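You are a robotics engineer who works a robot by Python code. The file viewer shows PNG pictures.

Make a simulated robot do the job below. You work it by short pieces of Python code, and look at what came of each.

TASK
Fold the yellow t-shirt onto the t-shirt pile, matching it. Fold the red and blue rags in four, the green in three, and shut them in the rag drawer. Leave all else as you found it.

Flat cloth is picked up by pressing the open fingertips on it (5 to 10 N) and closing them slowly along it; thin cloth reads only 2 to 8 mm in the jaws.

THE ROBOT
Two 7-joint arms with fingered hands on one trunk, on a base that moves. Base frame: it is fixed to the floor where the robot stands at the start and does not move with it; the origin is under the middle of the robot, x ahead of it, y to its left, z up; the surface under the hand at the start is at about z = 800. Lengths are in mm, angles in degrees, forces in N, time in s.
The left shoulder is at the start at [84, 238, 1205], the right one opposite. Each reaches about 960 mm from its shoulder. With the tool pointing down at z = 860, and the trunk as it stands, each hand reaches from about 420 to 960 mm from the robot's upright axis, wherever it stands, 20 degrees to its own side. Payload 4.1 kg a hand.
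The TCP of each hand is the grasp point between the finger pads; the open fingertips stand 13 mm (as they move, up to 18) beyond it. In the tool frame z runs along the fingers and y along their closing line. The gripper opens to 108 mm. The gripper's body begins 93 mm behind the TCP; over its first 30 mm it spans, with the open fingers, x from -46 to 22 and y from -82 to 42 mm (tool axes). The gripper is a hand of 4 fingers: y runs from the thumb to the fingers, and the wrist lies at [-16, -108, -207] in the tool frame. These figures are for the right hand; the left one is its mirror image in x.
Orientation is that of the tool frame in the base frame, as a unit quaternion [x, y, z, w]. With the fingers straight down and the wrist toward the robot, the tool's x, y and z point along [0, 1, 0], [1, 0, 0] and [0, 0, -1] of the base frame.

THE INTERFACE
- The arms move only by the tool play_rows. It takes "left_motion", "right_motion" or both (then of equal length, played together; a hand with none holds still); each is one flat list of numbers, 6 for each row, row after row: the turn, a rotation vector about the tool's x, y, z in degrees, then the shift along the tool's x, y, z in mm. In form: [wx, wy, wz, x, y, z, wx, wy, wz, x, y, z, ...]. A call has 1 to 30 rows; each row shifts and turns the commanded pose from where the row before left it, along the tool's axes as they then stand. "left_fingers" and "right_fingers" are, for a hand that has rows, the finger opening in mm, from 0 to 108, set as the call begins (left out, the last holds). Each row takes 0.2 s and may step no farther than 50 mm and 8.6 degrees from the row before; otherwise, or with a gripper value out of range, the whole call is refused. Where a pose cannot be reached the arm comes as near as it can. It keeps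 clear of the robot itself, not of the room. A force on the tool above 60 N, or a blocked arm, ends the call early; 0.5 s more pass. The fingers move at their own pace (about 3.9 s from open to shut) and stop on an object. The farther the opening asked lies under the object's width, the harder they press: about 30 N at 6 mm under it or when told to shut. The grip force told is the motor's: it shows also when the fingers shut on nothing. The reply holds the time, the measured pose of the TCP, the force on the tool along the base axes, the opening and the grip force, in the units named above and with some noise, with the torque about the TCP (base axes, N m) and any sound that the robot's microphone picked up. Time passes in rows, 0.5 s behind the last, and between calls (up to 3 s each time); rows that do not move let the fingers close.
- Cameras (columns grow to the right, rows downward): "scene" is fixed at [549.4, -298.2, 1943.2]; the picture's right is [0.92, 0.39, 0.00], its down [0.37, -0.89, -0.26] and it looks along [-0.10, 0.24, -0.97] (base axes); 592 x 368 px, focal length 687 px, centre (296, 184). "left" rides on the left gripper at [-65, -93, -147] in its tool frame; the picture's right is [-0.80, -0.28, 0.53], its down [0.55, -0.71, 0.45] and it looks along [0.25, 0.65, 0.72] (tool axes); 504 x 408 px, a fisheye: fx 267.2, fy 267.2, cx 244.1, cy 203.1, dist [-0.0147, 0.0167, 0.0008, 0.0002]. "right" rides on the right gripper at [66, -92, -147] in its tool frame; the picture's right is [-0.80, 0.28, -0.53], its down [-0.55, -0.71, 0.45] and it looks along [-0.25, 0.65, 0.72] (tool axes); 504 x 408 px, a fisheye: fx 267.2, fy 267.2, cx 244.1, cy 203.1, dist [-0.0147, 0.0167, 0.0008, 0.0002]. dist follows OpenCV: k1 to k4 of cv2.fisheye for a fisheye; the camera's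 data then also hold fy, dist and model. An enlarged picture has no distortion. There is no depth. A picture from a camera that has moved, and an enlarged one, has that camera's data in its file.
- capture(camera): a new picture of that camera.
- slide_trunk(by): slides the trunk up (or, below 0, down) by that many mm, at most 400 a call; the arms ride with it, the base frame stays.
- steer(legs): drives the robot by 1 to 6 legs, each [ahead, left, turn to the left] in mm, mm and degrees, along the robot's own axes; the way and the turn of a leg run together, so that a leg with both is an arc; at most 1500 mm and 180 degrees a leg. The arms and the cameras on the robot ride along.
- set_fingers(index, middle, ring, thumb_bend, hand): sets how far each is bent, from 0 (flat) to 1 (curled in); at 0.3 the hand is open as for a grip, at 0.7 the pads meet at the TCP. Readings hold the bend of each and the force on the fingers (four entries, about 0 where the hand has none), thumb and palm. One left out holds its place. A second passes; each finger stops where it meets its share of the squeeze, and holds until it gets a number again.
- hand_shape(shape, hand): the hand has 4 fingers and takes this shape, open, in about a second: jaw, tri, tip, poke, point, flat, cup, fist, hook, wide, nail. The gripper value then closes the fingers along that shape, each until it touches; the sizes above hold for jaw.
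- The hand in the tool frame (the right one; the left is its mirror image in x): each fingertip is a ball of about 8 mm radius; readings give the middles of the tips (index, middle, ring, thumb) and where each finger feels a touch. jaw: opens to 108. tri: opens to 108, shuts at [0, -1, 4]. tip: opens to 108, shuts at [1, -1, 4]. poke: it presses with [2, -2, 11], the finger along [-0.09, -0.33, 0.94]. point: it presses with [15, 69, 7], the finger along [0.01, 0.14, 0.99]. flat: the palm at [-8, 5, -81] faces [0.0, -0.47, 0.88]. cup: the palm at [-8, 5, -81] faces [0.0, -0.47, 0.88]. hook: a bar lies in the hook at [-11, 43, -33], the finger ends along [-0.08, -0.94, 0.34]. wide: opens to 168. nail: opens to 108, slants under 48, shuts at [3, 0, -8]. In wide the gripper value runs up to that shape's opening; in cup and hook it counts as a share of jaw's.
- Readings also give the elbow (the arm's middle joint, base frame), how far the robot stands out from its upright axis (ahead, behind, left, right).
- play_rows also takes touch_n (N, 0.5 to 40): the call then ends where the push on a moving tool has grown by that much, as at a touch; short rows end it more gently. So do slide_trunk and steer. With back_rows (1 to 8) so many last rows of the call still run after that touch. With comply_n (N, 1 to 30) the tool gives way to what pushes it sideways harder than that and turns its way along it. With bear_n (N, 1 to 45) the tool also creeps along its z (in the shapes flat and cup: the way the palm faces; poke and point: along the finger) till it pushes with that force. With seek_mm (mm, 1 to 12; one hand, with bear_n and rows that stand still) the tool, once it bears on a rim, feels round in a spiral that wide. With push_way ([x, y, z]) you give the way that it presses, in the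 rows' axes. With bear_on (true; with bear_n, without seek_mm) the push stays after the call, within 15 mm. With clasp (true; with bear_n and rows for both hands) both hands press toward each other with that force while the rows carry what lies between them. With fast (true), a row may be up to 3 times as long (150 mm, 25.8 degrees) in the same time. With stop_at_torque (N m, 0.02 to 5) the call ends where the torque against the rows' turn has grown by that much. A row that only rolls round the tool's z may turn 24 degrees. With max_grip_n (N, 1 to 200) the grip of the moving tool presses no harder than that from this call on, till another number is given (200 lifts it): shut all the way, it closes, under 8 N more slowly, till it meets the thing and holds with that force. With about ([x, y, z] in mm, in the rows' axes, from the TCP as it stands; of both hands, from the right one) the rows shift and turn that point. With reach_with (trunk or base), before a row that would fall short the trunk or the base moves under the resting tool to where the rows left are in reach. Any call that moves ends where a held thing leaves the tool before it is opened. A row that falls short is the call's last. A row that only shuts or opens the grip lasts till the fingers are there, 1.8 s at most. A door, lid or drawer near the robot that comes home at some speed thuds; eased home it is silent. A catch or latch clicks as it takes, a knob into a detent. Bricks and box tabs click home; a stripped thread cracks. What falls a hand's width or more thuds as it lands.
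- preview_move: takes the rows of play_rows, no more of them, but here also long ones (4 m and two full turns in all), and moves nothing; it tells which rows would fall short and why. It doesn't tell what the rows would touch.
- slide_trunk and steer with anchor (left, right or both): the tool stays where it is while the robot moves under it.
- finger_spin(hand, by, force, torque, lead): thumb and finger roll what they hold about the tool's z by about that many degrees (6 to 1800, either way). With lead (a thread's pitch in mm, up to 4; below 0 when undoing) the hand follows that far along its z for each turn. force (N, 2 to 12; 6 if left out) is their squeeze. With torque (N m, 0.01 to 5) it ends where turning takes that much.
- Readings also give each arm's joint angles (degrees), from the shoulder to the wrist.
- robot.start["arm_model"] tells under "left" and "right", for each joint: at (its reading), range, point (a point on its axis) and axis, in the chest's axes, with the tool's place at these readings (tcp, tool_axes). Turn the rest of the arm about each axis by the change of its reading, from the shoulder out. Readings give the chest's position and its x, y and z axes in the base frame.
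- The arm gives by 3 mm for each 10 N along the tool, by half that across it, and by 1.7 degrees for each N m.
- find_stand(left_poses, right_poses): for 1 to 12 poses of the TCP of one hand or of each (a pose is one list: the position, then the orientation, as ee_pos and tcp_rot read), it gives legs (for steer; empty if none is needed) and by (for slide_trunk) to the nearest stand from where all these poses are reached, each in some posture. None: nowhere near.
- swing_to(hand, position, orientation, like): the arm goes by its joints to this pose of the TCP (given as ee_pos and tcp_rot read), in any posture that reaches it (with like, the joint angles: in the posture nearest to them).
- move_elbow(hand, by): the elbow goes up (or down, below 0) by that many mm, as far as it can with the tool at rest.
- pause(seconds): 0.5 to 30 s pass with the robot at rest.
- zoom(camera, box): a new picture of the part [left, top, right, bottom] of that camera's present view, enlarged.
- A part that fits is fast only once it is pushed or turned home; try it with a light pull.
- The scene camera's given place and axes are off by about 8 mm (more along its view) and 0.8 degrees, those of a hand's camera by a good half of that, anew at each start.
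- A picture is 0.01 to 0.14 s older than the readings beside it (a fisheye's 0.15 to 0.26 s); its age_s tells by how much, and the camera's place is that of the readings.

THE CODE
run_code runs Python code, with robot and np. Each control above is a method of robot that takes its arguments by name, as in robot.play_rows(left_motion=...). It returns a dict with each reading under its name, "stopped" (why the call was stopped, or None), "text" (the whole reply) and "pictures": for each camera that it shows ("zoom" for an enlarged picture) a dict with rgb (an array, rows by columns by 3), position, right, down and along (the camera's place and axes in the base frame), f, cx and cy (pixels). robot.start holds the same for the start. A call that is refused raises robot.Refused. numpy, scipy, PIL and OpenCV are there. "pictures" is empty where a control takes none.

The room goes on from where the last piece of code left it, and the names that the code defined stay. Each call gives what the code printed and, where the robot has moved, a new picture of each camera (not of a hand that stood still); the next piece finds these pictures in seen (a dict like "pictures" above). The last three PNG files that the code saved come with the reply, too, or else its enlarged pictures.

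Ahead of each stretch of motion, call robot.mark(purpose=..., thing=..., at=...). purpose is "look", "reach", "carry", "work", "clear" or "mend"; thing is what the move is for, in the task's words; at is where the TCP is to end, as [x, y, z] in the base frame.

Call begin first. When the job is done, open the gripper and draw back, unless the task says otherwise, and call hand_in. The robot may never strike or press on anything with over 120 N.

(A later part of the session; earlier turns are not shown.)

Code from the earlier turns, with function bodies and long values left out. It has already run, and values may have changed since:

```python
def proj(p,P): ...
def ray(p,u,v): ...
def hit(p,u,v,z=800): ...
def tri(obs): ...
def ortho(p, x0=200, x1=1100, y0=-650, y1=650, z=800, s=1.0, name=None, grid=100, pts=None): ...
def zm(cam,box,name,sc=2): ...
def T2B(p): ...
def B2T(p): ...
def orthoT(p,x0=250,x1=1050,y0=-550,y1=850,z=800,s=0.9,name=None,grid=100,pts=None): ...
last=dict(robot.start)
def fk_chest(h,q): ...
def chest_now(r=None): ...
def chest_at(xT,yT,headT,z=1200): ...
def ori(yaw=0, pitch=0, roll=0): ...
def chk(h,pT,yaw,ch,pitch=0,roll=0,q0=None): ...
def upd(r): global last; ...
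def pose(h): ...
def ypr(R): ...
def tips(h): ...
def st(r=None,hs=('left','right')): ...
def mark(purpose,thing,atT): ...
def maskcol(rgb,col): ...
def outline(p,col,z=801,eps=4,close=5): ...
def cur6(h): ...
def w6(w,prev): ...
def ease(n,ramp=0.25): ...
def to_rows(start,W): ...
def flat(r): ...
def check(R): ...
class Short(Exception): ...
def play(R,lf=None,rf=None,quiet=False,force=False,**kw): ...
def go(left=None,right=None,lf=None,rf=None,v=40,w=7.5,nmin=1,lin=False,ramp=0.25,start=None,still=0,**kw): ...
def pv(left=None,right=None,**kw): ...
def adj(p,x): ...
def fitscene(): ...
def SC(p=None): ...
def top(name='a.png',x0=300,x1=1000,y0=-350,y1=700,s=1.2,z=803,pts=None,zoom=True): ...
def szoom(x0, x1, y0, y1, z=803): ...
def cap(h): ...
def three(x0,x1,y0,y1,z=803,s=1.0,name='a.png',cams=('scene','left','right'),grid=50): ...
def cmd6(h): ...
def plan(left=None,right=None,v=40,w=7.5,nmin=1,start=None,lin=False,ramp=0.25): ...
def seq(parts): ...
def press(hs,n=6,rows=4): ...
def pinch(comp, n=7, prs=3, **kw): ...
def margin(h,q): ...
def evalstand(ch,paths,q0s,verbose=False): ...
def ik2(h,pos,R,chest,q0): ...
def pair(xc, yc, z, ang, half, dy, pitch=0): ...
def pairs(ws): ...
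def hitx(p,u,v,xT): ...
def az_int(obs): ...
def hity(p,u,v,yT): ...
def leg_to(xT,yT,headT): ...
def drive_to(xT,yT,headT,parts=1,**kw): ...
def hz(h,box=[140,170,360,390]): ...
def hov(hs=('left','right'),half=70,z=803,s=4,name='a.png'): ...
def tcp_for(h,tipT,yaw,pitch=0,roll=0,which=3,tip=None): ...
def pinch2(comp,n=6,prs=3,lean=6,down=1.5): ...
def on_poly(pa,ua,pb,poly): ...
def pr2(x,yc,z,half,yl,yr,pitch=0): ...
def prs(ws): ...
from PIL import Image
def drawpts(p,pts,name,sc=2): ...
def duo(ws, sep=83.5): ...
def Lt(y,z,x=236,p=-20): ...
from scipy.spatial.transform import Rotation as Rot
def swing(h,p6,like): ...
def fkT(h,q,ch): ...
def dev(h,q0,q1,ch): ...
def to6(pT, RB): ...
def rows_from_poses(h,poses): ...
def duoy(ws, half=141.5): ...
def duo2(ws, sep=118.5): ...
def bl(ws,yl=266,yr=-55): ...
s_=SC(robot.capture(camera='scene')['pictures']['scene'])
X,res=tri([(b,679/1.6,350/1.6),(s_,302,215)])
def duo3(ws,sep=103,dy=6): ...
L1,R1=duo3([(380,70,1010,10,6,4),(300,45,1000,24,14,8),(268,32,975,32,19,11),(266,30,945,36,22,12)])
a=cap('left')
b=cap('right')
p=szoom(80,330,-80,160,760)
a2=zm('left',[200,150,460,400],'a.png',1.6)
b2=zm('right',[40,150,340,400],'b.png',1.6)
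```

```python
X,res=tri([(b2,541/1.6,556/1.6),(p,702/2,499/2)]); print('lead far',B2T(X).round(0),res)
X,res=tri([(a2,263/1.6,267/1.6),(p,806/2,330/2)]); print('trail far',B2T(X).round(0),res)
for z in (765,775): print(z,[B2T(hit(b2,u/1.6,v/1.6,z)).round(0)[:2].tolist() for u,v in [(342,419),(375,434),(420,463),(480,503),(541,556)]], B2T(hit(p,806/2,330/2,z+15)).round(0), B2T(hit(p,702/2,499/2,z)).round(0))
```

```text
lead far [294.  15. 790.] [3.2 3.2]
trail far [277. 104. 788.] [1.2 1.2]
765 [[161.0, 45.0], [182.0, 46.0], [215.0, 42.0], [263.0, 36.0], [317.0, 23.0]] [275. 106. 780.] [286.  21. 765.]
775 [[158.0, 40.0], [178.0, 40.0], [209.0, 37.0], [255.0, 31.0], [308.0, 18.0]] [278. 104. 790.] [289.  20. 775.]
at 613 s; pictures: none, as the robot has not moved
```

```python
mark('work','blue rag',[215,-112,720])
L1,R1=duo3([(266,24,915,36,22,12),(266,27,885,36,22,12),(266,44,862,36,22,12)])
L2,R2=duo3([(266,42,851,36,22,12),(266,20,838,36,22,12),(266,-10,819,37,22,12),(266,-52,783,38,23,12),(266,-92,744,39,24,12),(266,-112,724,40,24,12)])
R=seq([dict(left=L1,right=R1,v=16),dict(left=L2,right=R2,v=14)])
r=play(R)
p=szoom(60,330,-270,130,700)
orthoT(p,60,330,-270,130,688,2.6,name='c.png',grid=50)
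a2=zm('left',[200,150,460,400],'a.png',1.6); b2=zm('right',[40,100,340,400],'b.png',1.6)
```

```text
left T [ 266.2 -111.3  724. ] ypr [-90.2 -40.1  12. ] F [0.1 0.1 0.5] gap 0.0 grip 30.1 ff [0.0, 0.0, 0.0, 0.0, 0.1, 0.0] elb [ 225.  141. 1118.] q [  74.   13. -107.   96.   58.  -66.   13.]
right T [ 162.7 -105.7  724.2] ypr [ 90.2  24.  -12.4] F [2.3 1.8 0.4] gap 0.0 grip 29.7 ff [0.0, 0.0, 0.0, 0.0, 0.0, 0.1] elb [  12. -571.  999.] q [ 27.  50. -83. 105. -37.   4.  58.]
t 620.2 robot T [-223.  -69.] 0.2 chest z 1228.0
at 620 s; pictures: scene, right, left, c.png, a.png, b.png
```

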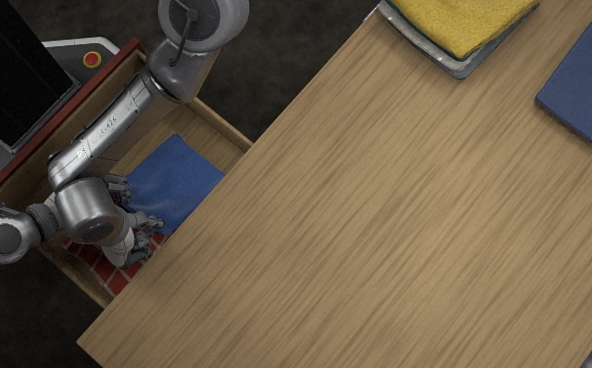

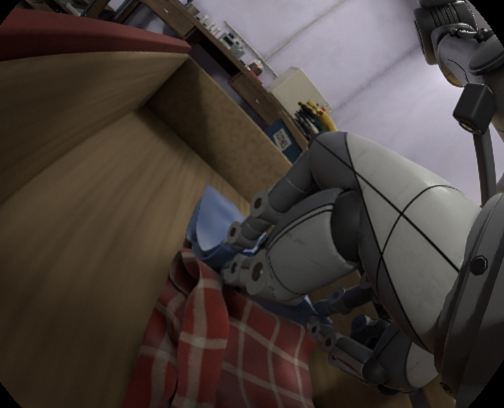

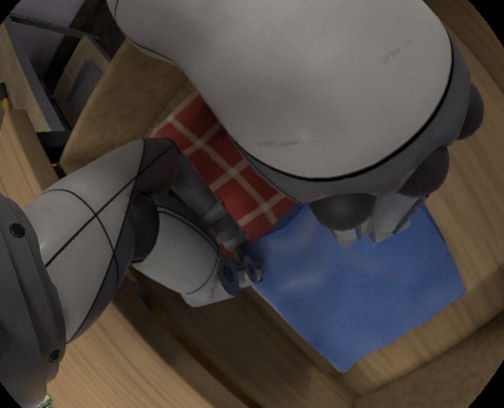

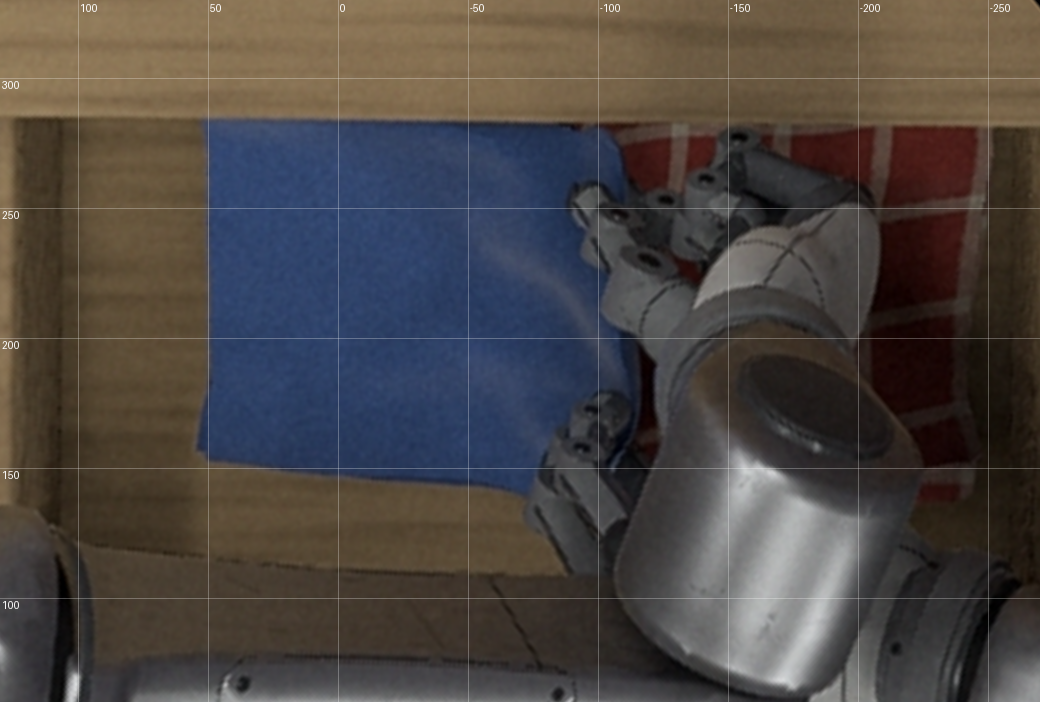

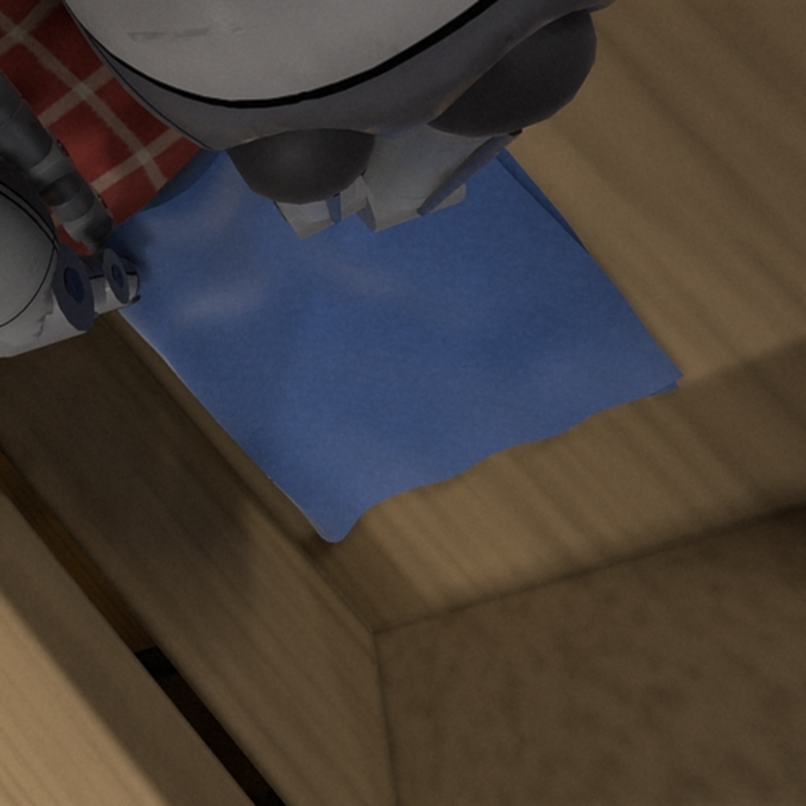

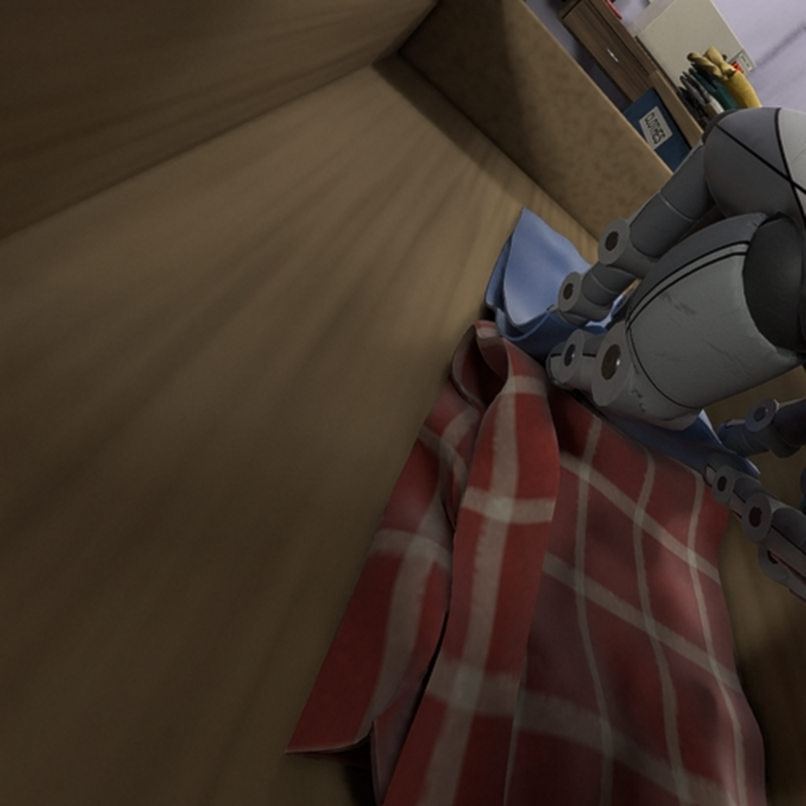

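```python
mark('clear','blue rag',[215,-125,775])
r=upd(robot.play_rows(left_motion=[0]*24,right_motion=[0]*24,left_fingers=22,right_fingers=22))
R=seq([dict(left=[[262,-127,742,-90,-40,12],[260,-130,775,-90,-36,12]],right=[[158,-119,744,90,24,-12],[150,-128,772,84,20,-10]],v=16)])
r=play(R,quiet=True)
mark('reach','blue rag',[226,2,730])
R=seq([dict(left=[[250,-80,795,-88,-30,9],[232,-15,775,-85,-22,4],[226,2,735,-85,-18,2]],right=[[150,-150,790,60,14,-5],[165,-175,815,30,10,0],[200,-190,860,10,10,0]],v=30)])
print(check(R)[0])
r=play(R,lf=0,rf=45)
p=szoom(60,330,-270,130,700)
orthoT(p,60,330,-270,130,688,2.6,name='c.png',grid=50)
```

```text
[]
left T [225.9   3.  735. ] ypr [-85.1 -18.1   2. ] F [1.7 0.7 0.6] gap 0.0 grip 2.2 ff [0.1, 0.1, 0.0, 0.0, 0.0, 0.0] elb [ 177.  346. 1117.] q [  62.   42. -102.  117.   47.  -47.   16.]
right T [ 199.7 -189.6  859.5] ypr [ 9.8  9.9 -0.3] F [0.7 0.  1. ] gap 46.0 grip 0.0 ff [0.0, 0.0, 0.1, 0.0, 0.0, 0.0] elb [  64. -565. 1037.] q [ 38.  51. -90. 143. -11. -90.  93.]
t 626.4 robot T [-223.  -69.] 0.2 chest z 1228.9
at 626 s; pictures: scene, right, left, c.png
```

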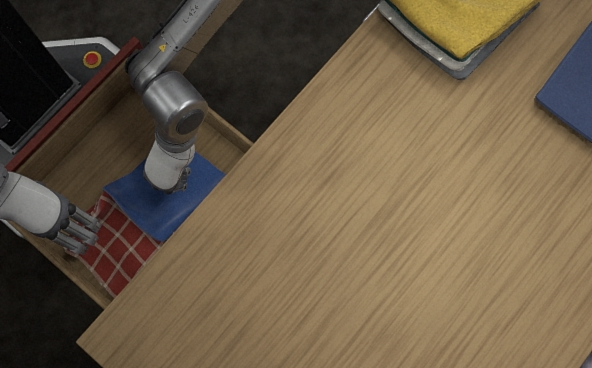

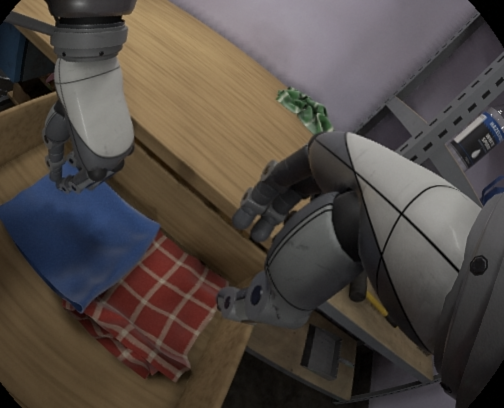

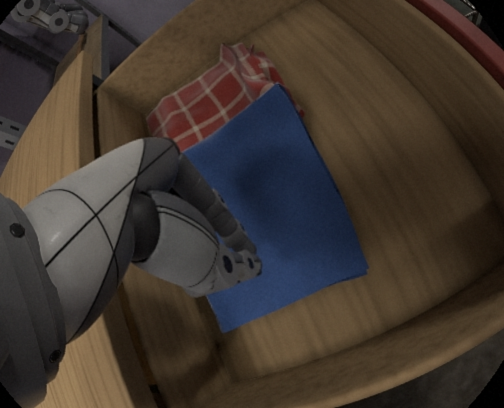

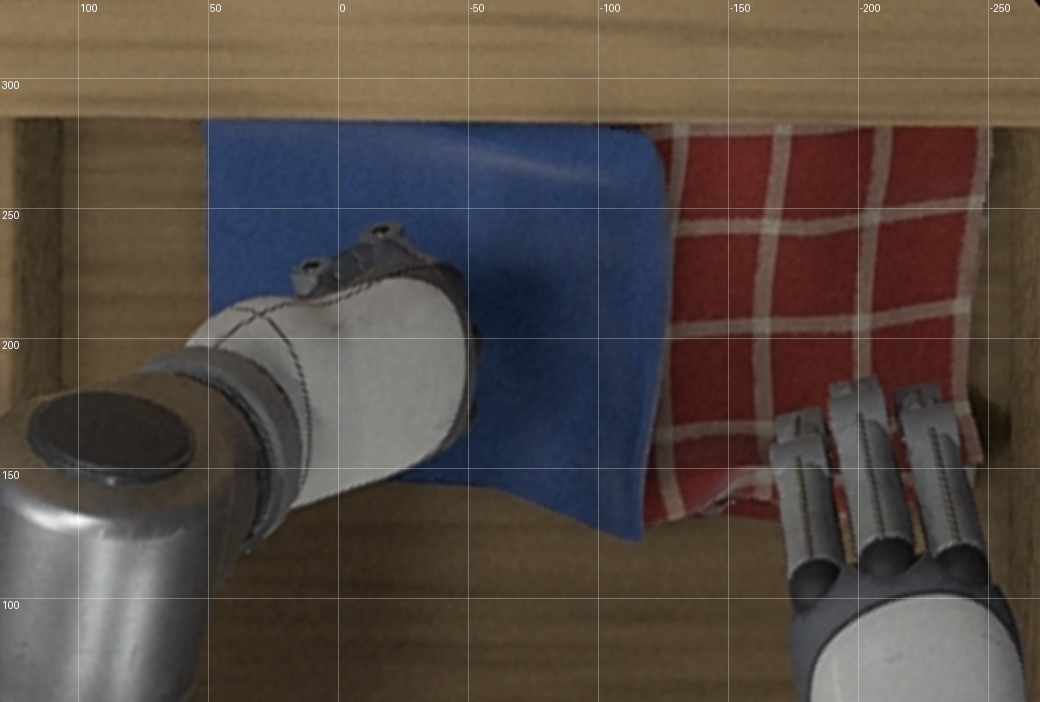

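```python
r=go(left=[[223,3,694,-85,-18,0]],v=18,quiet=True)
r=press(['left'],n=6,rows=6)
z=cmd6('left')[2]; print(cmd6('left').round(1))
mark('carry','blue rag',[228,52,692])
if last['left_wrist_force'][2]>3:
    r=go(left=[[228,52,z,-85,-18,0]],v=8,bear_n=6)
a=cap('left'); orthoT(a,0,400,-290,130,686,2.2,name='b.png',grid=50)
```

```text
left T [222.8   3.3 693.6] ypr [-85.  -18.1   0.3] F [ 1.2 -0.7  5.5] gap 0.0 grip 30.4 ff [0.0, 0.1, 0.1, 0.1, 0.0, 0.1] elb [ 170.  338. 1091.] q [  59.   40. -102.  111.   47.  -44.   14.]
t 629.3 robot T [-223.  -69.] 0.2 chest z 1228.9
[ 2.228e+02  3.300e+00  6.914e+02 -8.500e+01 -1.810e+01  3.000e-01]
left T [227.4  52.  694.1] ypr [-85.  -17.8  -0.2] F [ 1.6 -0.1  1.7] gap 0.0 grip 29.7 ff [0.0, 0.0, 0.0, 0.1, 0.1, 0.0] elb [ 156.  372. 1108.] q [  59.   46. -104.  113.   49.  -40.    9.]
t 631.4 robot T [-223.  -69.] 0.2 chest z 1228.9
at 631 s; pictures: scene, left, b.png
```

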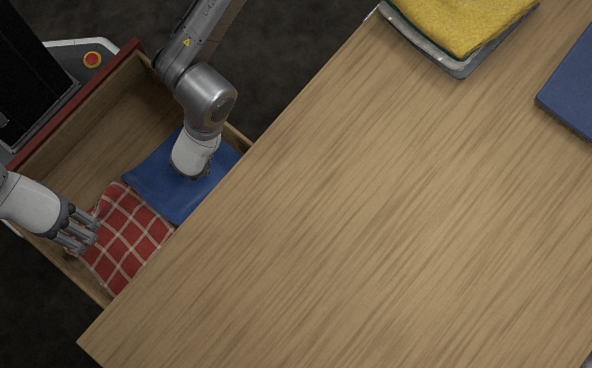

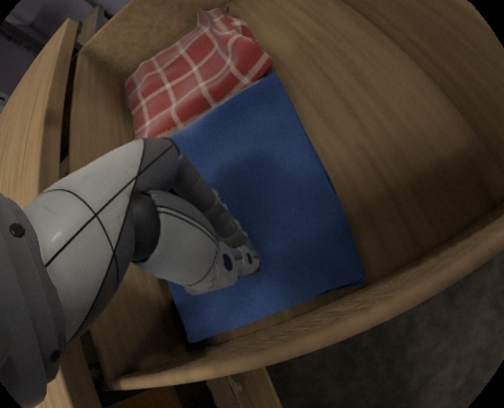

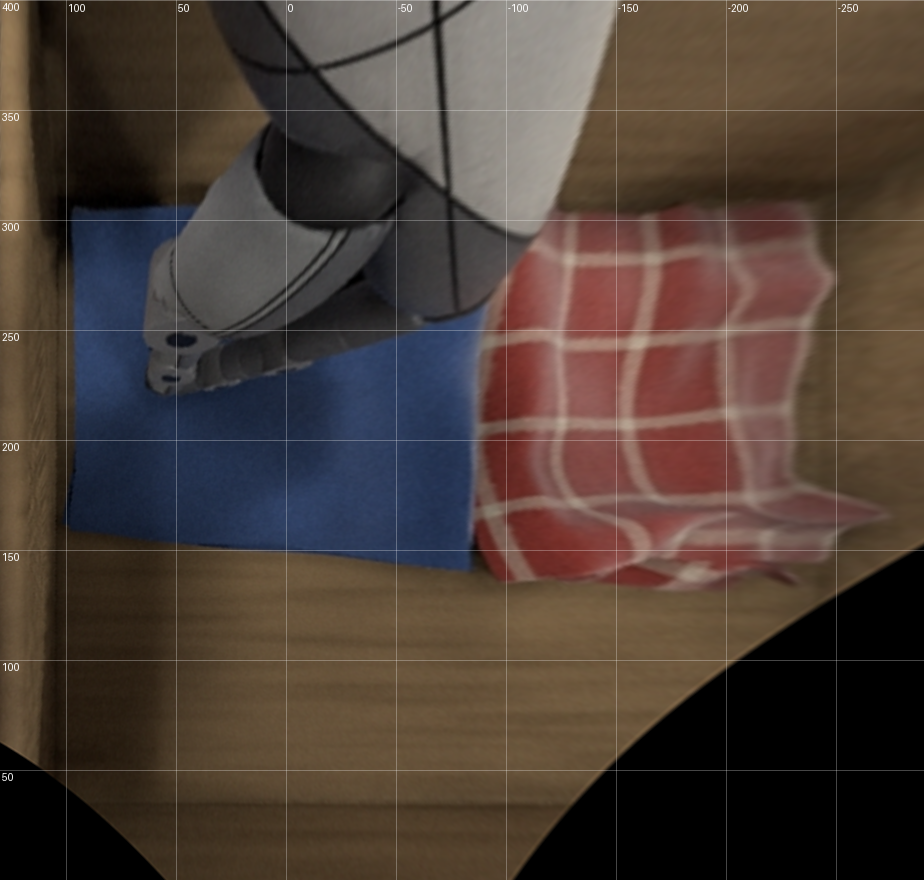

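```python
qL0=np.array([60,45,-90,90,40,-50,60.]); qR0=np.array([70,30,-90,90,30,-60,80.])
for bx,by,hd,cz in ((-110,-71,0,1228),(-110,-120,0,1228),(-110,-120,0,1170),(-110,-170,0,1200)):
    ch=chest_at(bx,by,hd,cz); print('---',bx,by,hd,cz)
    chk('left',[755,-128,814],-20,ch,0,0,qL0); chk('left',[755,-128,814],-40,ch,0,0,qL0); chk('right',[795,-315,814],0,ch,0,0,qR0)
print(last['stands out'])
```

```text
--- -110 -71 0 1228
left [755, -128, 814] -20 err 13 4 [  78.   -2. -107.   21.   89.  -27.   33.] elbow [ 325.   41. 1125.] wrist [ 633.  -68. 1017.]
left [755, -128, 814] -40 err 19 6 [ 76.   1. -83.  21.  90. -29.  -6.] elbow [ 330.   56. 1125.] wrist [ 643.  -39. 1017.]
right [795, -315, 814] 0 err 7 2 [ 73.  18. -98.  21.  90. -29.  28.] elbow [ 346. -319. 1125.] wrist [ 673. -330. 1019.]
--- -110 -120 0 1228
left [755, -128, 814] -20 err 5 2 [ 77.   2. -99.  21.  89. -30.  24.] elbow [ 333.   16. 1126.] wrist [ 648.  -73. 1019.]
left [755, -128, 814] -40 err 13 4 [ 75.   4. -76.  21.  90. -33. -13.] elbow [ 337.   31. 1125.] wrist [ 655.  -44. 1019.]
right [795, -315, 814] 0 err 7 2 [  74.   15. -103.   21.   89.  -29.   35.] elbow [ 346. -342. 1125.] wrist [ 673. -331. 1019.]
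--- -110 -120 0 1170
left [755, -128, 814] -20 err 0 0 [ 77.   9. -80.  33.  70. -41.  28.] elbow [ 348.   53. 1090.] wrist [ 659.  -76. 1021.]
left [755, -128, 814] -40 err 5 2 [ 79.   6. -71.  21.  90. -41. -15.] elbow [ 346.   30. 1099.] wrist [ 672.  -45. 1020.]
right [795, -315, 814] 0 err 0 0 [ 74.  20. -79.  29.  69. -41.  35.] elbow [ 352. -372. 1089.] wrist [ 687. -331. 1021.]
--- -110 -170 0 1200
left [755, -128, 814] -20 err 0 0 [ 74.  14. -80.  37.  69. -38.  28.] elbow [ 348.   45. 1104.] wrist [ 659.  -76. 1021.]
left [755, -128, 814] -40 err 4 1 [ 75.   9. -68.  21.  90. -41. -21.] elbow [ 346.    7. 1113.] wrist [ 674.  -46. 1020.]
right [795, -315, 814] 0 err 4 1 [  77.   12. -104.   21.   89.  -33.   38.] elbow [ 349. -366. 1112.] wrist [ 678. -332. 1020.]
[510.0, 290.0, 520.0, 570.0]
at 631 s; pictures: none, as the robot has not moved
```

```python
mark('clear','blue rag',[228,50,790])
R=seq([dict(left=[[228,50,735,-85,-18,0],[228,45,790,-75,-14,0]],right=[[215,-195,880,5,10,0]],v=30),
       dict(left=[[265,30,880,-55,-5,0],[390,-10,950,-35,6,0],[530,-40,965,-22,10,0]],right=[[330,-215,935,-2,10,0],[560,-255,965,-15,10,0]],v=45)])
print(check(R)[0])
mark('reach','green rag',[655,-175,900])
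r=play(R,lf=46,rf=42,quiet=True)
drive_to(-110,-100,0)
r=upd(robot.slide_trunk(by=-65)); st(r,['left','right'])
a=cap('left'); b=cap('right')
I1=orthoT(a,680,980,-380,-50,806,2.2,grid=50); I2=orthoT(b,680,980,-380,-50,806,2.2,grid=50)
Image.fromarray(np.hstack([np.array(I1),np.array(I2)])).save('a.png')
```

```text
[]
leg [112.9 -31.5  -0.2]
left T [643.7 -72.4 900. ] ypr [-22.1  10.    0.2] F [0.9 1.3 0.1] gap 41.6 grip 0.0 ff [0.0, 0.0, 0.1, 0.0, 0.1, 0.0] elb [ 321.  279. 1092.] q [ 69.  39. -74.  96.  36. -55.  63.]
right T [ 672.9 -287.3  901.4] ypr [-15.2  10.3   0.4] F [1.  2.1 2.3] gap 43.2 grip 0.0 ff [0.0, 0.0, 0.0, 0.0, 0.1, 0.0] elb [ 298. -521. 1076.] q [ 63.  44. -68.  94.  28. -76.  84.]
t 638.7 robot T [-114. -100.] 0.1 chest z 1162.9
at 639 s; pictures: scene, right, left, a.png
```

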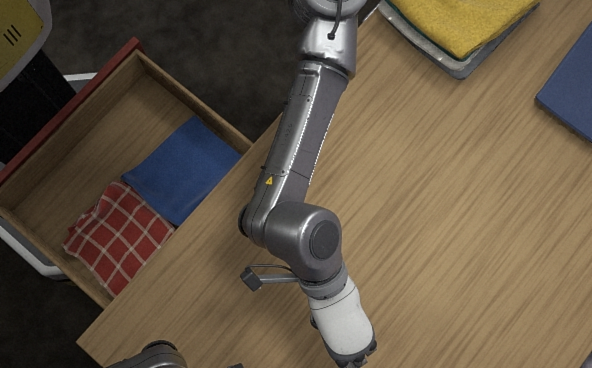

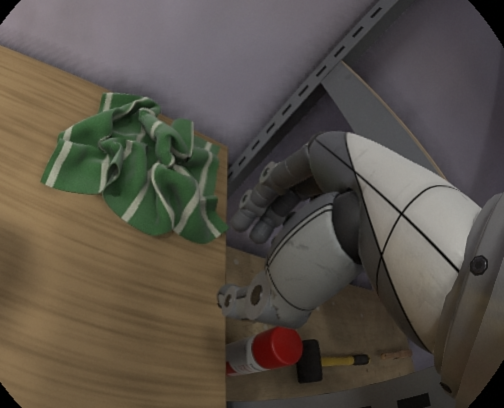

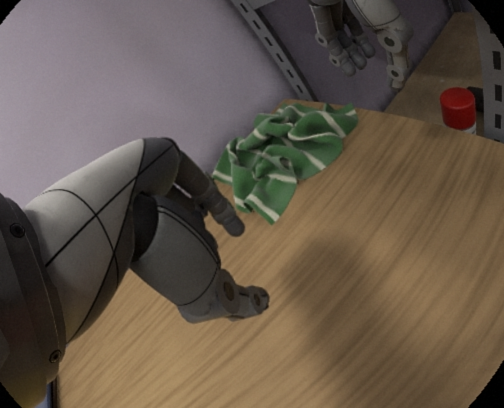

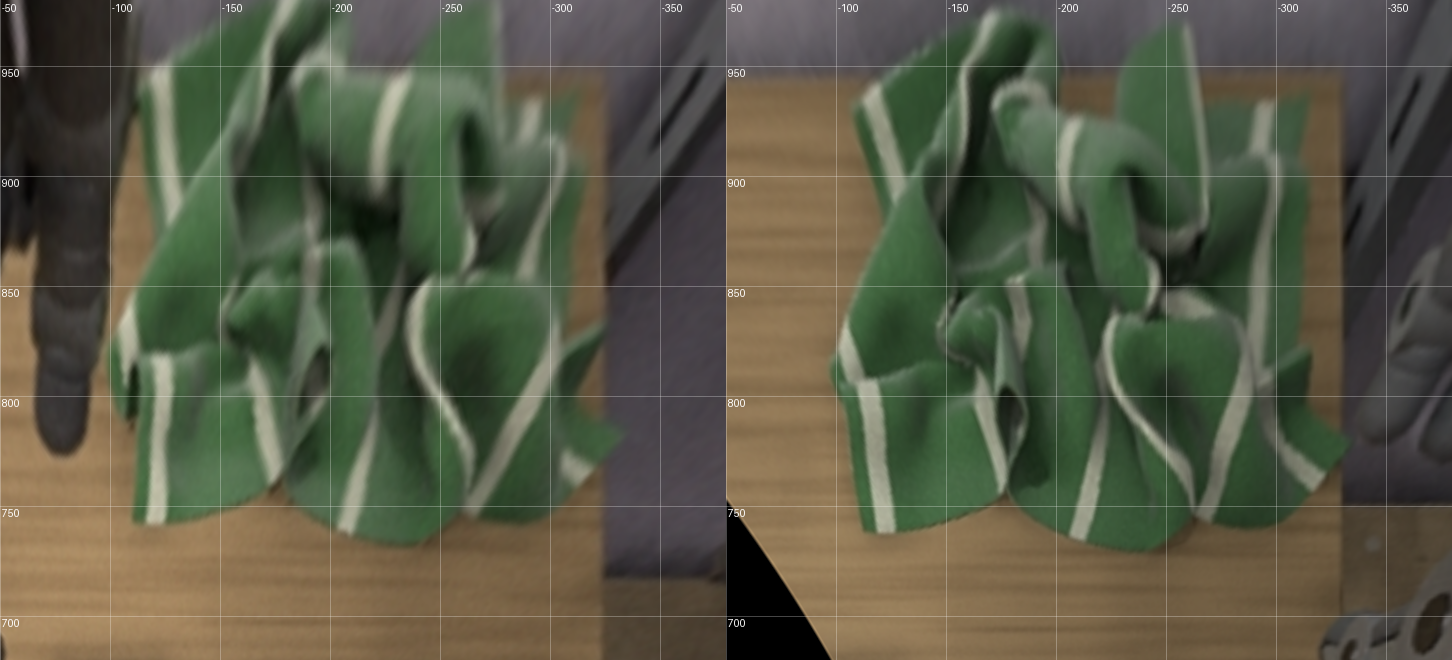

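```python
a2=zm('left',[205,90,375,235],'a.png',2); b2=zm('right',[30,80,240,255],'b.png',2)
b3=zm('right',[140,170,240,255],'c.png',1.6)
```

```text
at 639 s; pictures: a.png, b.png, c.png
```

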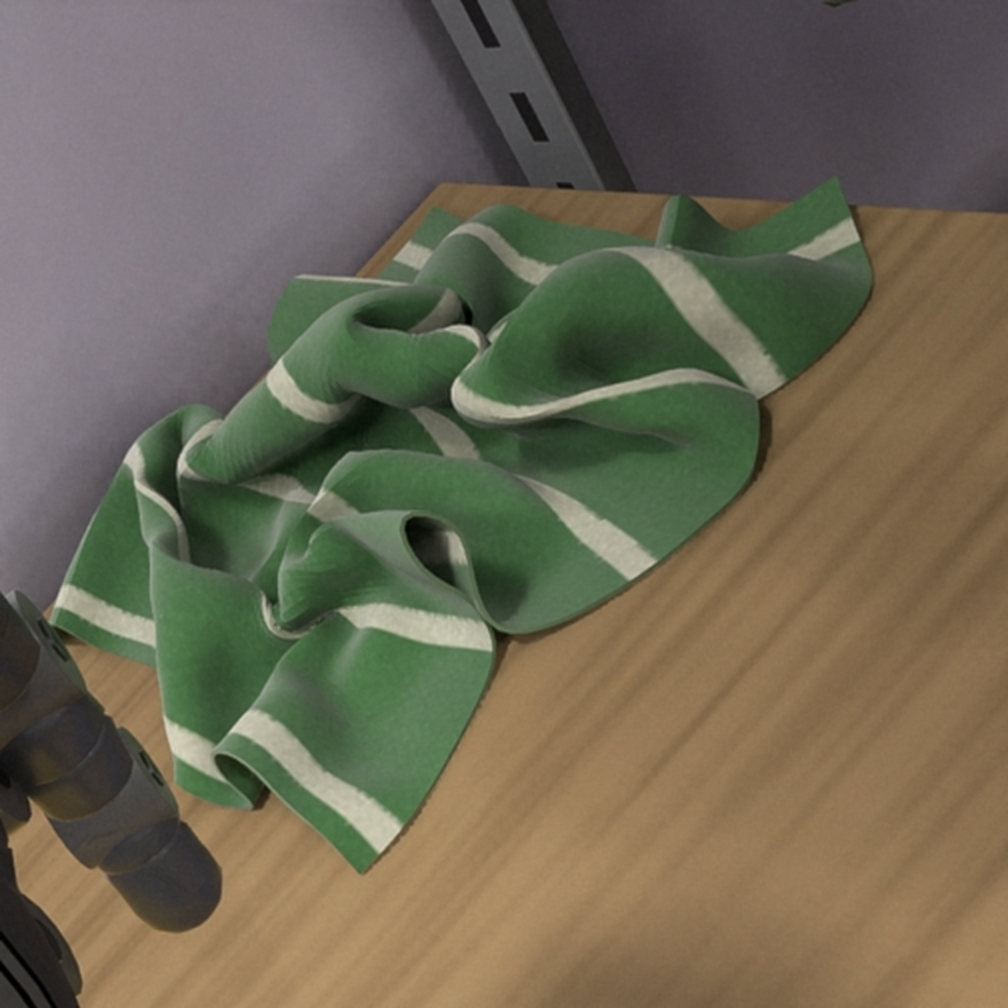

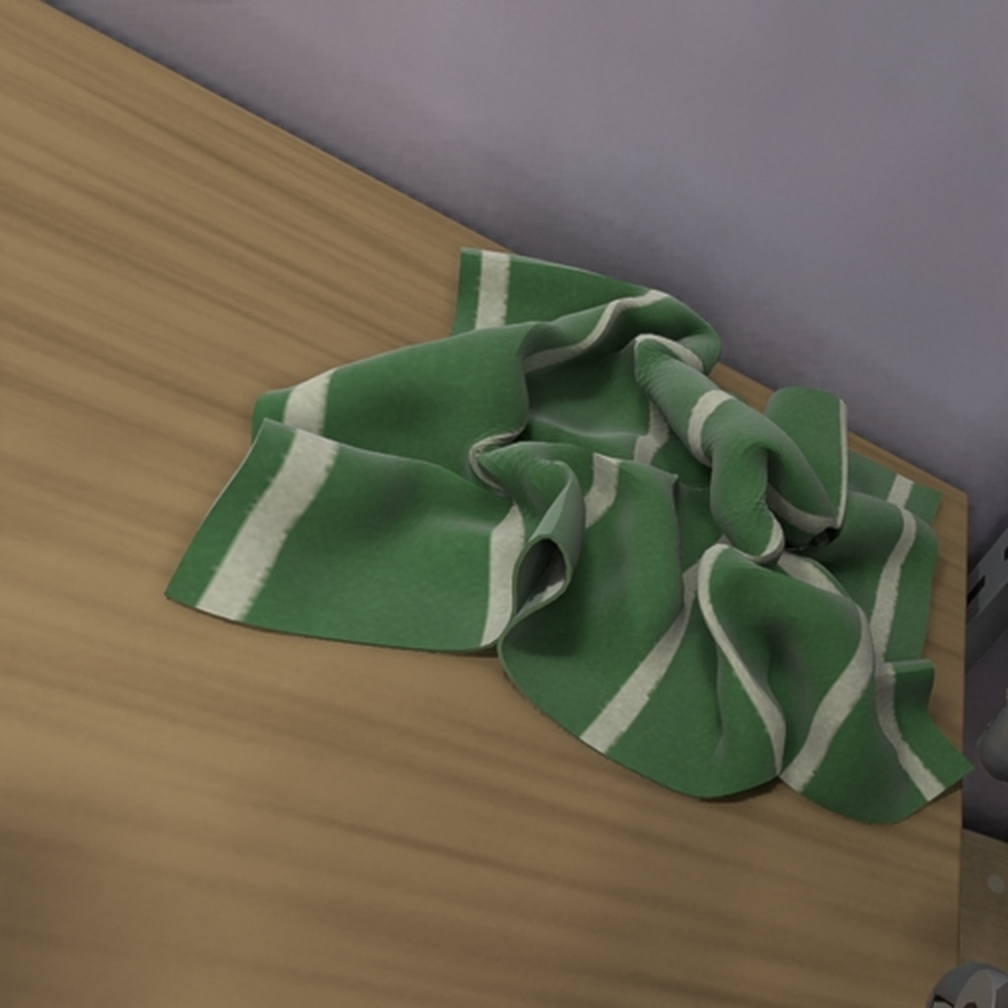

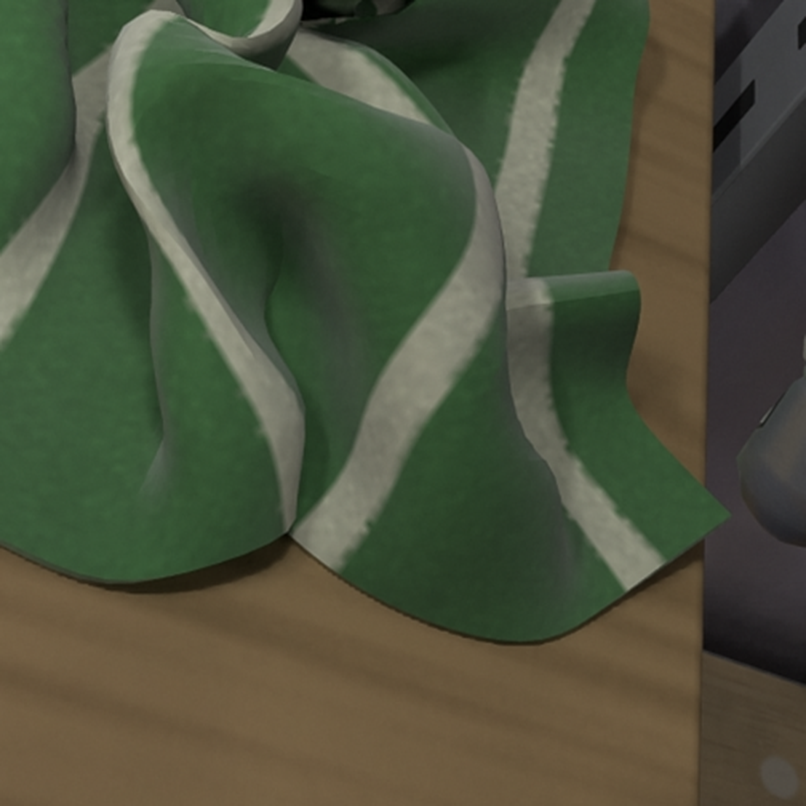

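```python
X,res=tri([(a2,362/2,873/2),(b2,165/2,596/2)]); print('NL',B2T(X).round(1),res)
X,res=tri([(a2,52/2,617/2),(b2,462/2,248/2)]); print('FL',B2T(X).round(1),res)
X,res=tri([(a2,837/2,178/2),(b2,973/2,768/2)]); print('NR',B2T(X).round(1),res)
print(B2T(hit(b2,165/2,596/2,802)).round(1),B2T(hit(a2,362/2,873/2,802)).round(1))
tp=tcp_for('right',[759,-124,812],-10,25); print(np.round(tp,1), last['right_fingertips'])
hv=list(tp); hv[2]+=28; hv[0]-=8
R=seq([dict(left=[[630,10,915,-25,12,0],[625,110,925,-30,15,0]],right=[[730,-200,885,-12,18,0],hv],v=35)])
print(check(R)[0])
```

```text
NL [ 742.2 -110.9  802.4] [1.6 1.6]
FL [ 907.6 -112.8  821.2] [0.9 0.9]
NR [ 786.4 -339.8  798.6] [1.6 1.6]
[ 740.8 -111.8  802. ] [ 744.7 -110.3  802. ]
[ 784.8 -126.5  825.9  -10.    25.     0. ] [[9.0, 27.8, 4.1], [-8.8, 27.5, 4.1], [-27.2, 29.8, -0.1], [-2.0, -29.3, 1.7]]
[]
at 639 s; pictures: scene
```

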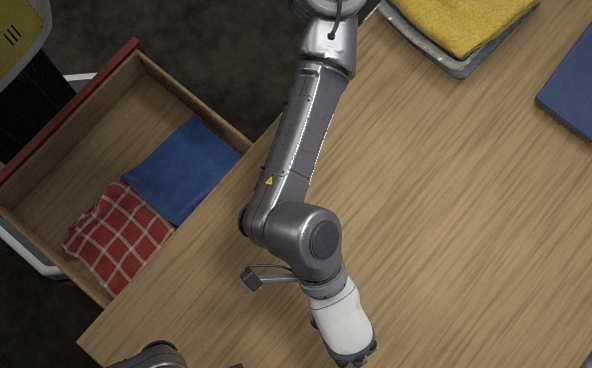

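```python
tp=tcp_for('right',[763,-122,813],-10,23)
hv=list(tp); hv[2]+=30; hv[0]-=10
mark('reach','green rag',tp[:3])
R=seq([dict(left=[[630,10,915,-25,12,0],[625,105,925,-30,15,0]],right=[[730,-200,885,-12,18,0],hv],v=35),dict(left=[[625,110,925,-30,15,0]],right=[tp],v=14)])
r=play(R)
print(tips('right').round(0))
b=zm('right',[140,150,330,340],'b.png',1.6); a=zm('left',[190,60,420,260],'a.png',1.6)
```

```text
left T [625.6 111.5 924.2] ypr [-30.1  14.7  -0.3] F [ 1.3 -0.5  1.1] gap 41.6 grip 0.0 ff [0.0, 0.0, 0.0, 0.0, 0.0, 0.0] elb [ 229.  419. 1137.] q [ 63.  65. -72. 105.  47. -34.  45.]
right T [ 789.3 -124.9  825.1] ypr [-9.7 23.  -0.2] F [0.2 0.3 1.3] gap 43.2 grip 0.0 ff [0.1, 0.1, 0.1, 0.0, 0.0, 0.1] elb [ 332. -306. 1034.] q [ 70.  11. -79.  42.  12. -51.  91.]
t 642.0 robot T [-114. -100.] 0.1 chest z 1162.0
[[ 818. -121.  832.]
 [ 814. -138.  832.]
 [ 812. -156.  837.]
 [ 763. -122.  812.]]
at 642 s; pictures: scene, right, left, b.png, a.png
```

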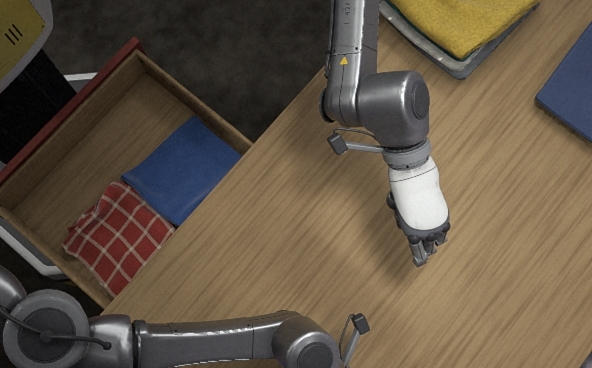

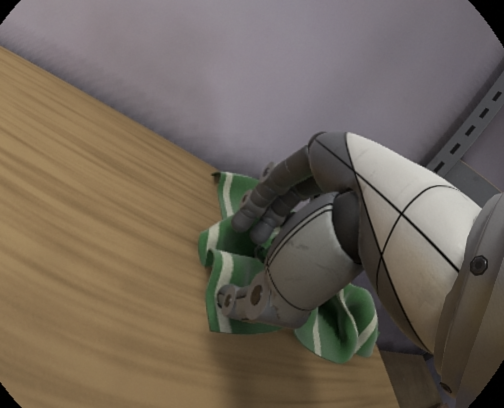

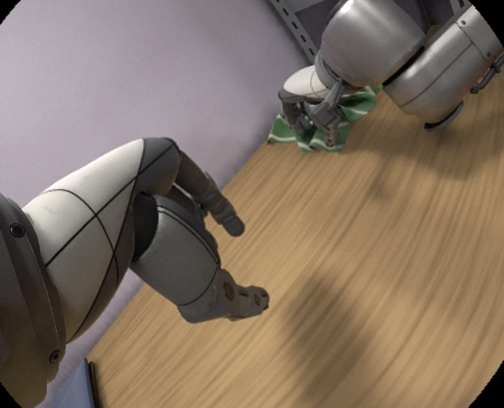

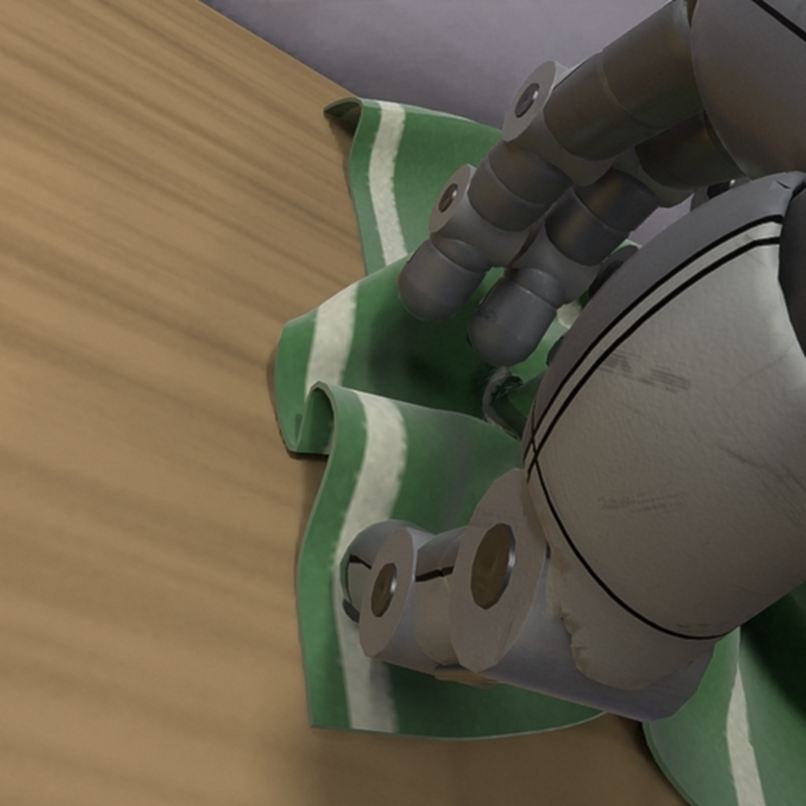

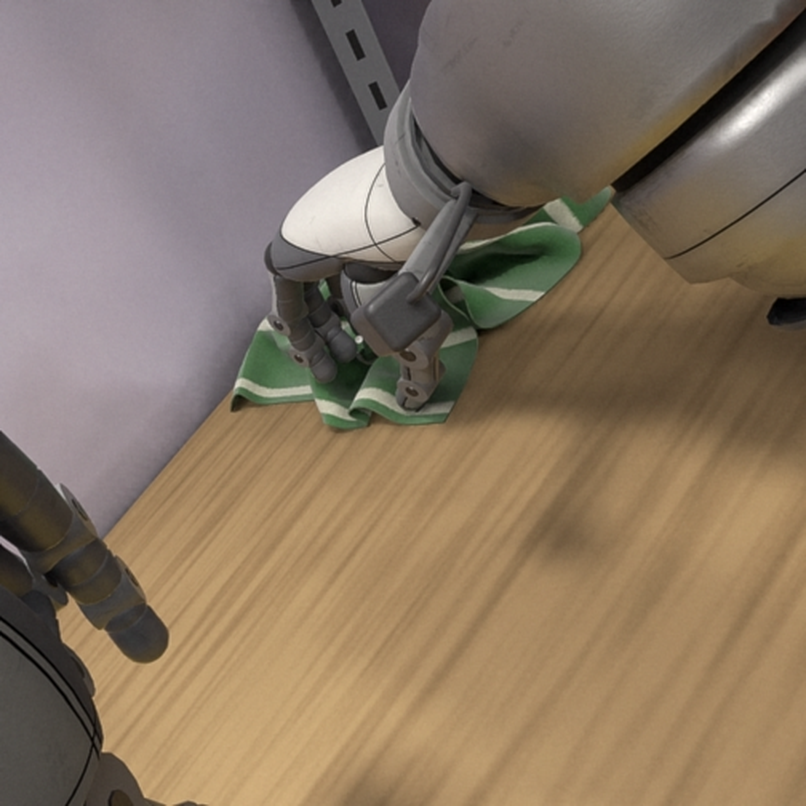

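```python
def down_tool(h):
    Rm=Rot.from_quat(last[h+'_tcp_rot']).as_matrix(); return [float(v) for v in Rm.T@np.array([0,0,-1.])]
mark('work','green rag',[520,-135,822])
r=upd(robot.play_rows(right_motion=[0]*30,bear_n=6,push_way=down_tool('right'))); st(r,['right'])
c=cmd6('right'); print(c.round(1))
r=go(right=[[520,-135,c[2],c[3],c[4],c[5]]],v=20,bear_n=6,push_way=down_tool('right'))
print(tips('right').round(0))
a=cap('left'); b=cap('right')
I1=orthoT(a,450,900,-340,110,806,1.6,grid=50); I2=orthoT(SC(robot.capture(camera='scene')['pictures']['scene']),450,900,-340,110,806,1.6,grid=50)
Image.fromarray(np.hstack([np.array(I1),np.array(I2)])).save('a.png')
```

```text
right T [ 789.7 -125.2  823.9] ypr [-9.7 22.8 -0. ] F [0.5 0.5 6.7] gap 41.6 grip 0.0 ff [0.0, 0.1, 0.0, 0.0, 0.1, 0.0] elb [ 331. -303. 1034.] q [ 70.  11. -79.  42.  13. -50.  91.]
t 643.3 robot T [-114. -100.] 0.1 chest z 1162.0
[ 789.7 -125.2  821.1   -9.7   22.8   -0. ]
right T [ 519.2 -133.9  824.4] ypr [-9.9 23.   0. ] F [4.  2.2 7. ] gap 42.0 grip 0.0 ff [0.0, 0.1, 0.0, 0.1, 0.0, 0.1] elb [ 262. -448.  941.] q [ 48.  27. -75. 108.  -8. -96.  94.]
t 647.1 robot T [-114. -100.] 0.1 chest z 1162.0
[[ 548. -130.  831.]
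 [ 544. -147.  831.]
 [ 542. -165.  836.]
 [ 493. -131.  810.]]
at 648 s; pictures: scene, right, a.png
```

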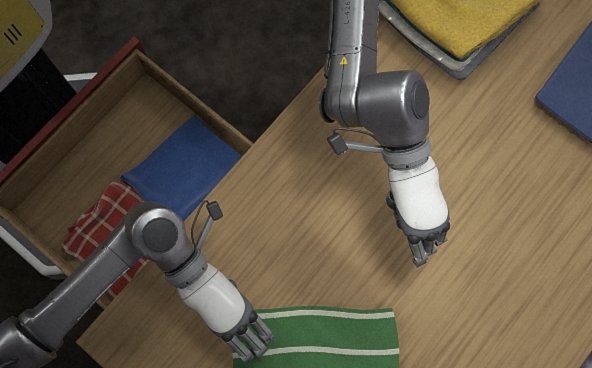

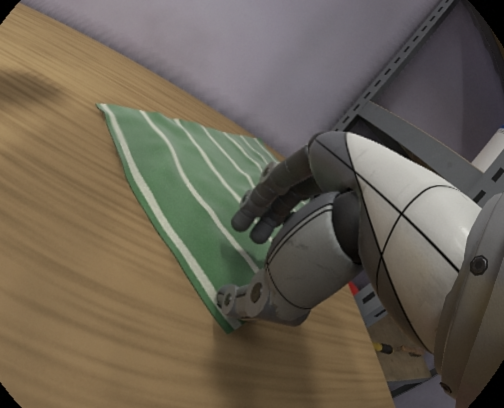

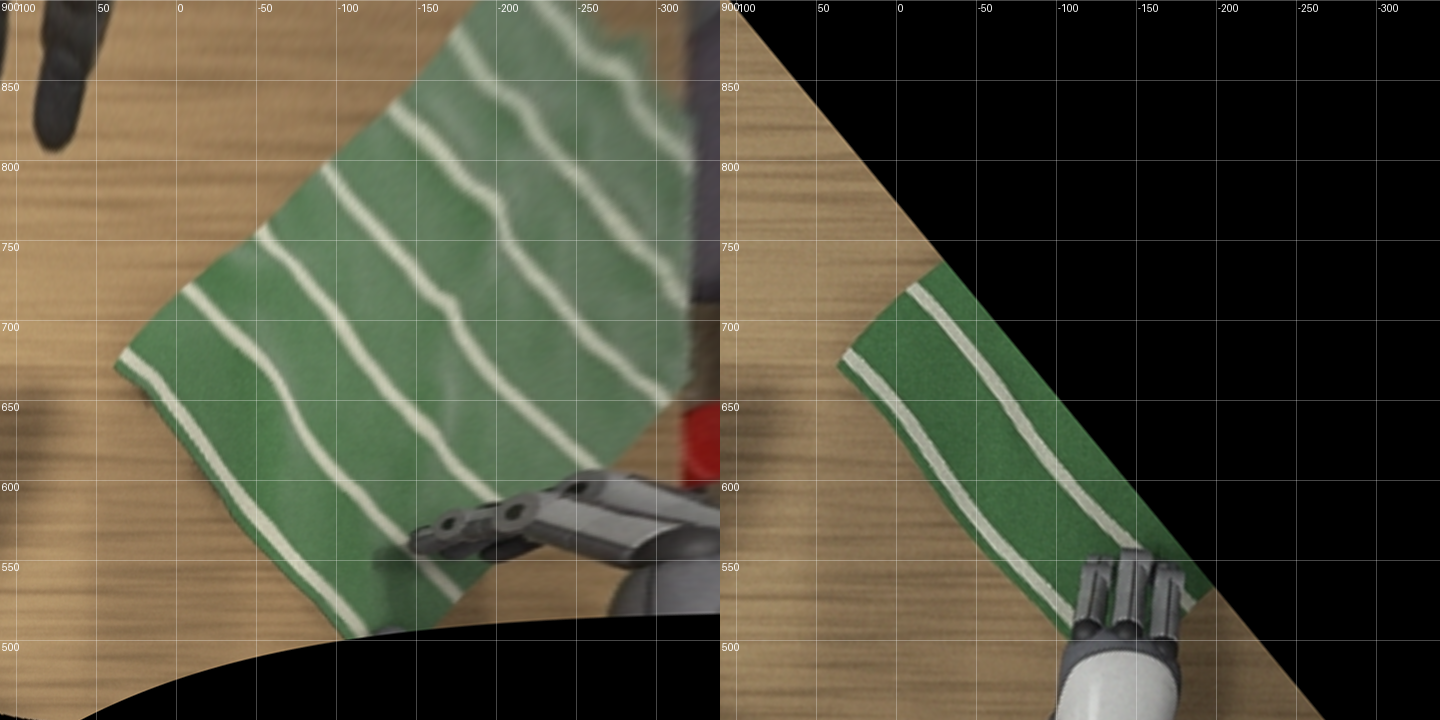

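```python
def simdrag(P,cen,c=123):
    P=np.array(P,float); d=np.array(cen,float)-P[0]; r=np.linalg.norm(d); al=np.arctan2(d[1],d[0]); a0=al; l=r+c*c/r
    for p0,p1 in zip(P[:-1],P[1:]):
        for k in range(50):
            v=(p1-p0)/50; n=np.array([-np.sin(al),np.cos(al)]); al-=v@n/l
    return np.degrees(al-a0)
cen=np.array([573.5,-44])+190*np.array([0.66,-0.75])
for P in ([(665,18),(690,120),(660,205),(540,215),(402,180)],[(665,18),(700,110),(670,190),(540,185),(400,150)],[(665,18),(660,100),(600,150),(400,140)]):
    print(P,simdrag(P,cen).round(1))
tp=tcp_for('left',[665,17,812],-30,23); print(np.round(tp,1))
hv=list(tp); hv[2]+=30
mark('reach','green rag',tp[:3])
R=seq([dict(right=[[517,-135,850,-10,22,0],[480,-170,900,-5,15,0]],left=[[665,50,890,-30,20,0],hv],v=28),dict(left=[tp],right=[[478,-172,902,-5,15,0]],v=14)])
r=play(R)
a=zm('left',[170,150,360,340],'a.png',1.6)
```

```text
[(665, 18), (690, 120), (660, 205), (540, 215), (402, 180)] 45.5
[(665, 18), (700, 110), (670, 190), (540, 185), (400, 150)] 47.1
[(665, 18), (660, 100), (600, 150), (400, 140)] 42.2
[686.5   1.  827.  -30.   23.    0. ]
left T [6.876e+02 1.000e-01 8.268e+02] ypr [-30.1  23.    0.3] F [3.4 0.9 2.9] gap 41.6 grip 0.1 ff [0.0, 0.0, 0.0, 0.0, 0.0, 0.1] elb [ 270.  315. 1009.] q [ 53.  40. -66.  84.  22. -28.  52.]
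right T [ 478.  -171.3  902.6] ypr [-5.2 15.1 -0.1] F [-0.5  0.   2. ] gap 42.4 grip 0.0 ff [0.0, 0.1, 0.0, 0.0, 0.1, 0.0] elb [ 264. -492.  972.] q [  49.   35.  -65.  127.    7. -104.   85.]
t 650.8 robot T [-114. -100.] 0.1 chest z 1163.2
at 651 s; pictures: scene, right, left, a.png
```

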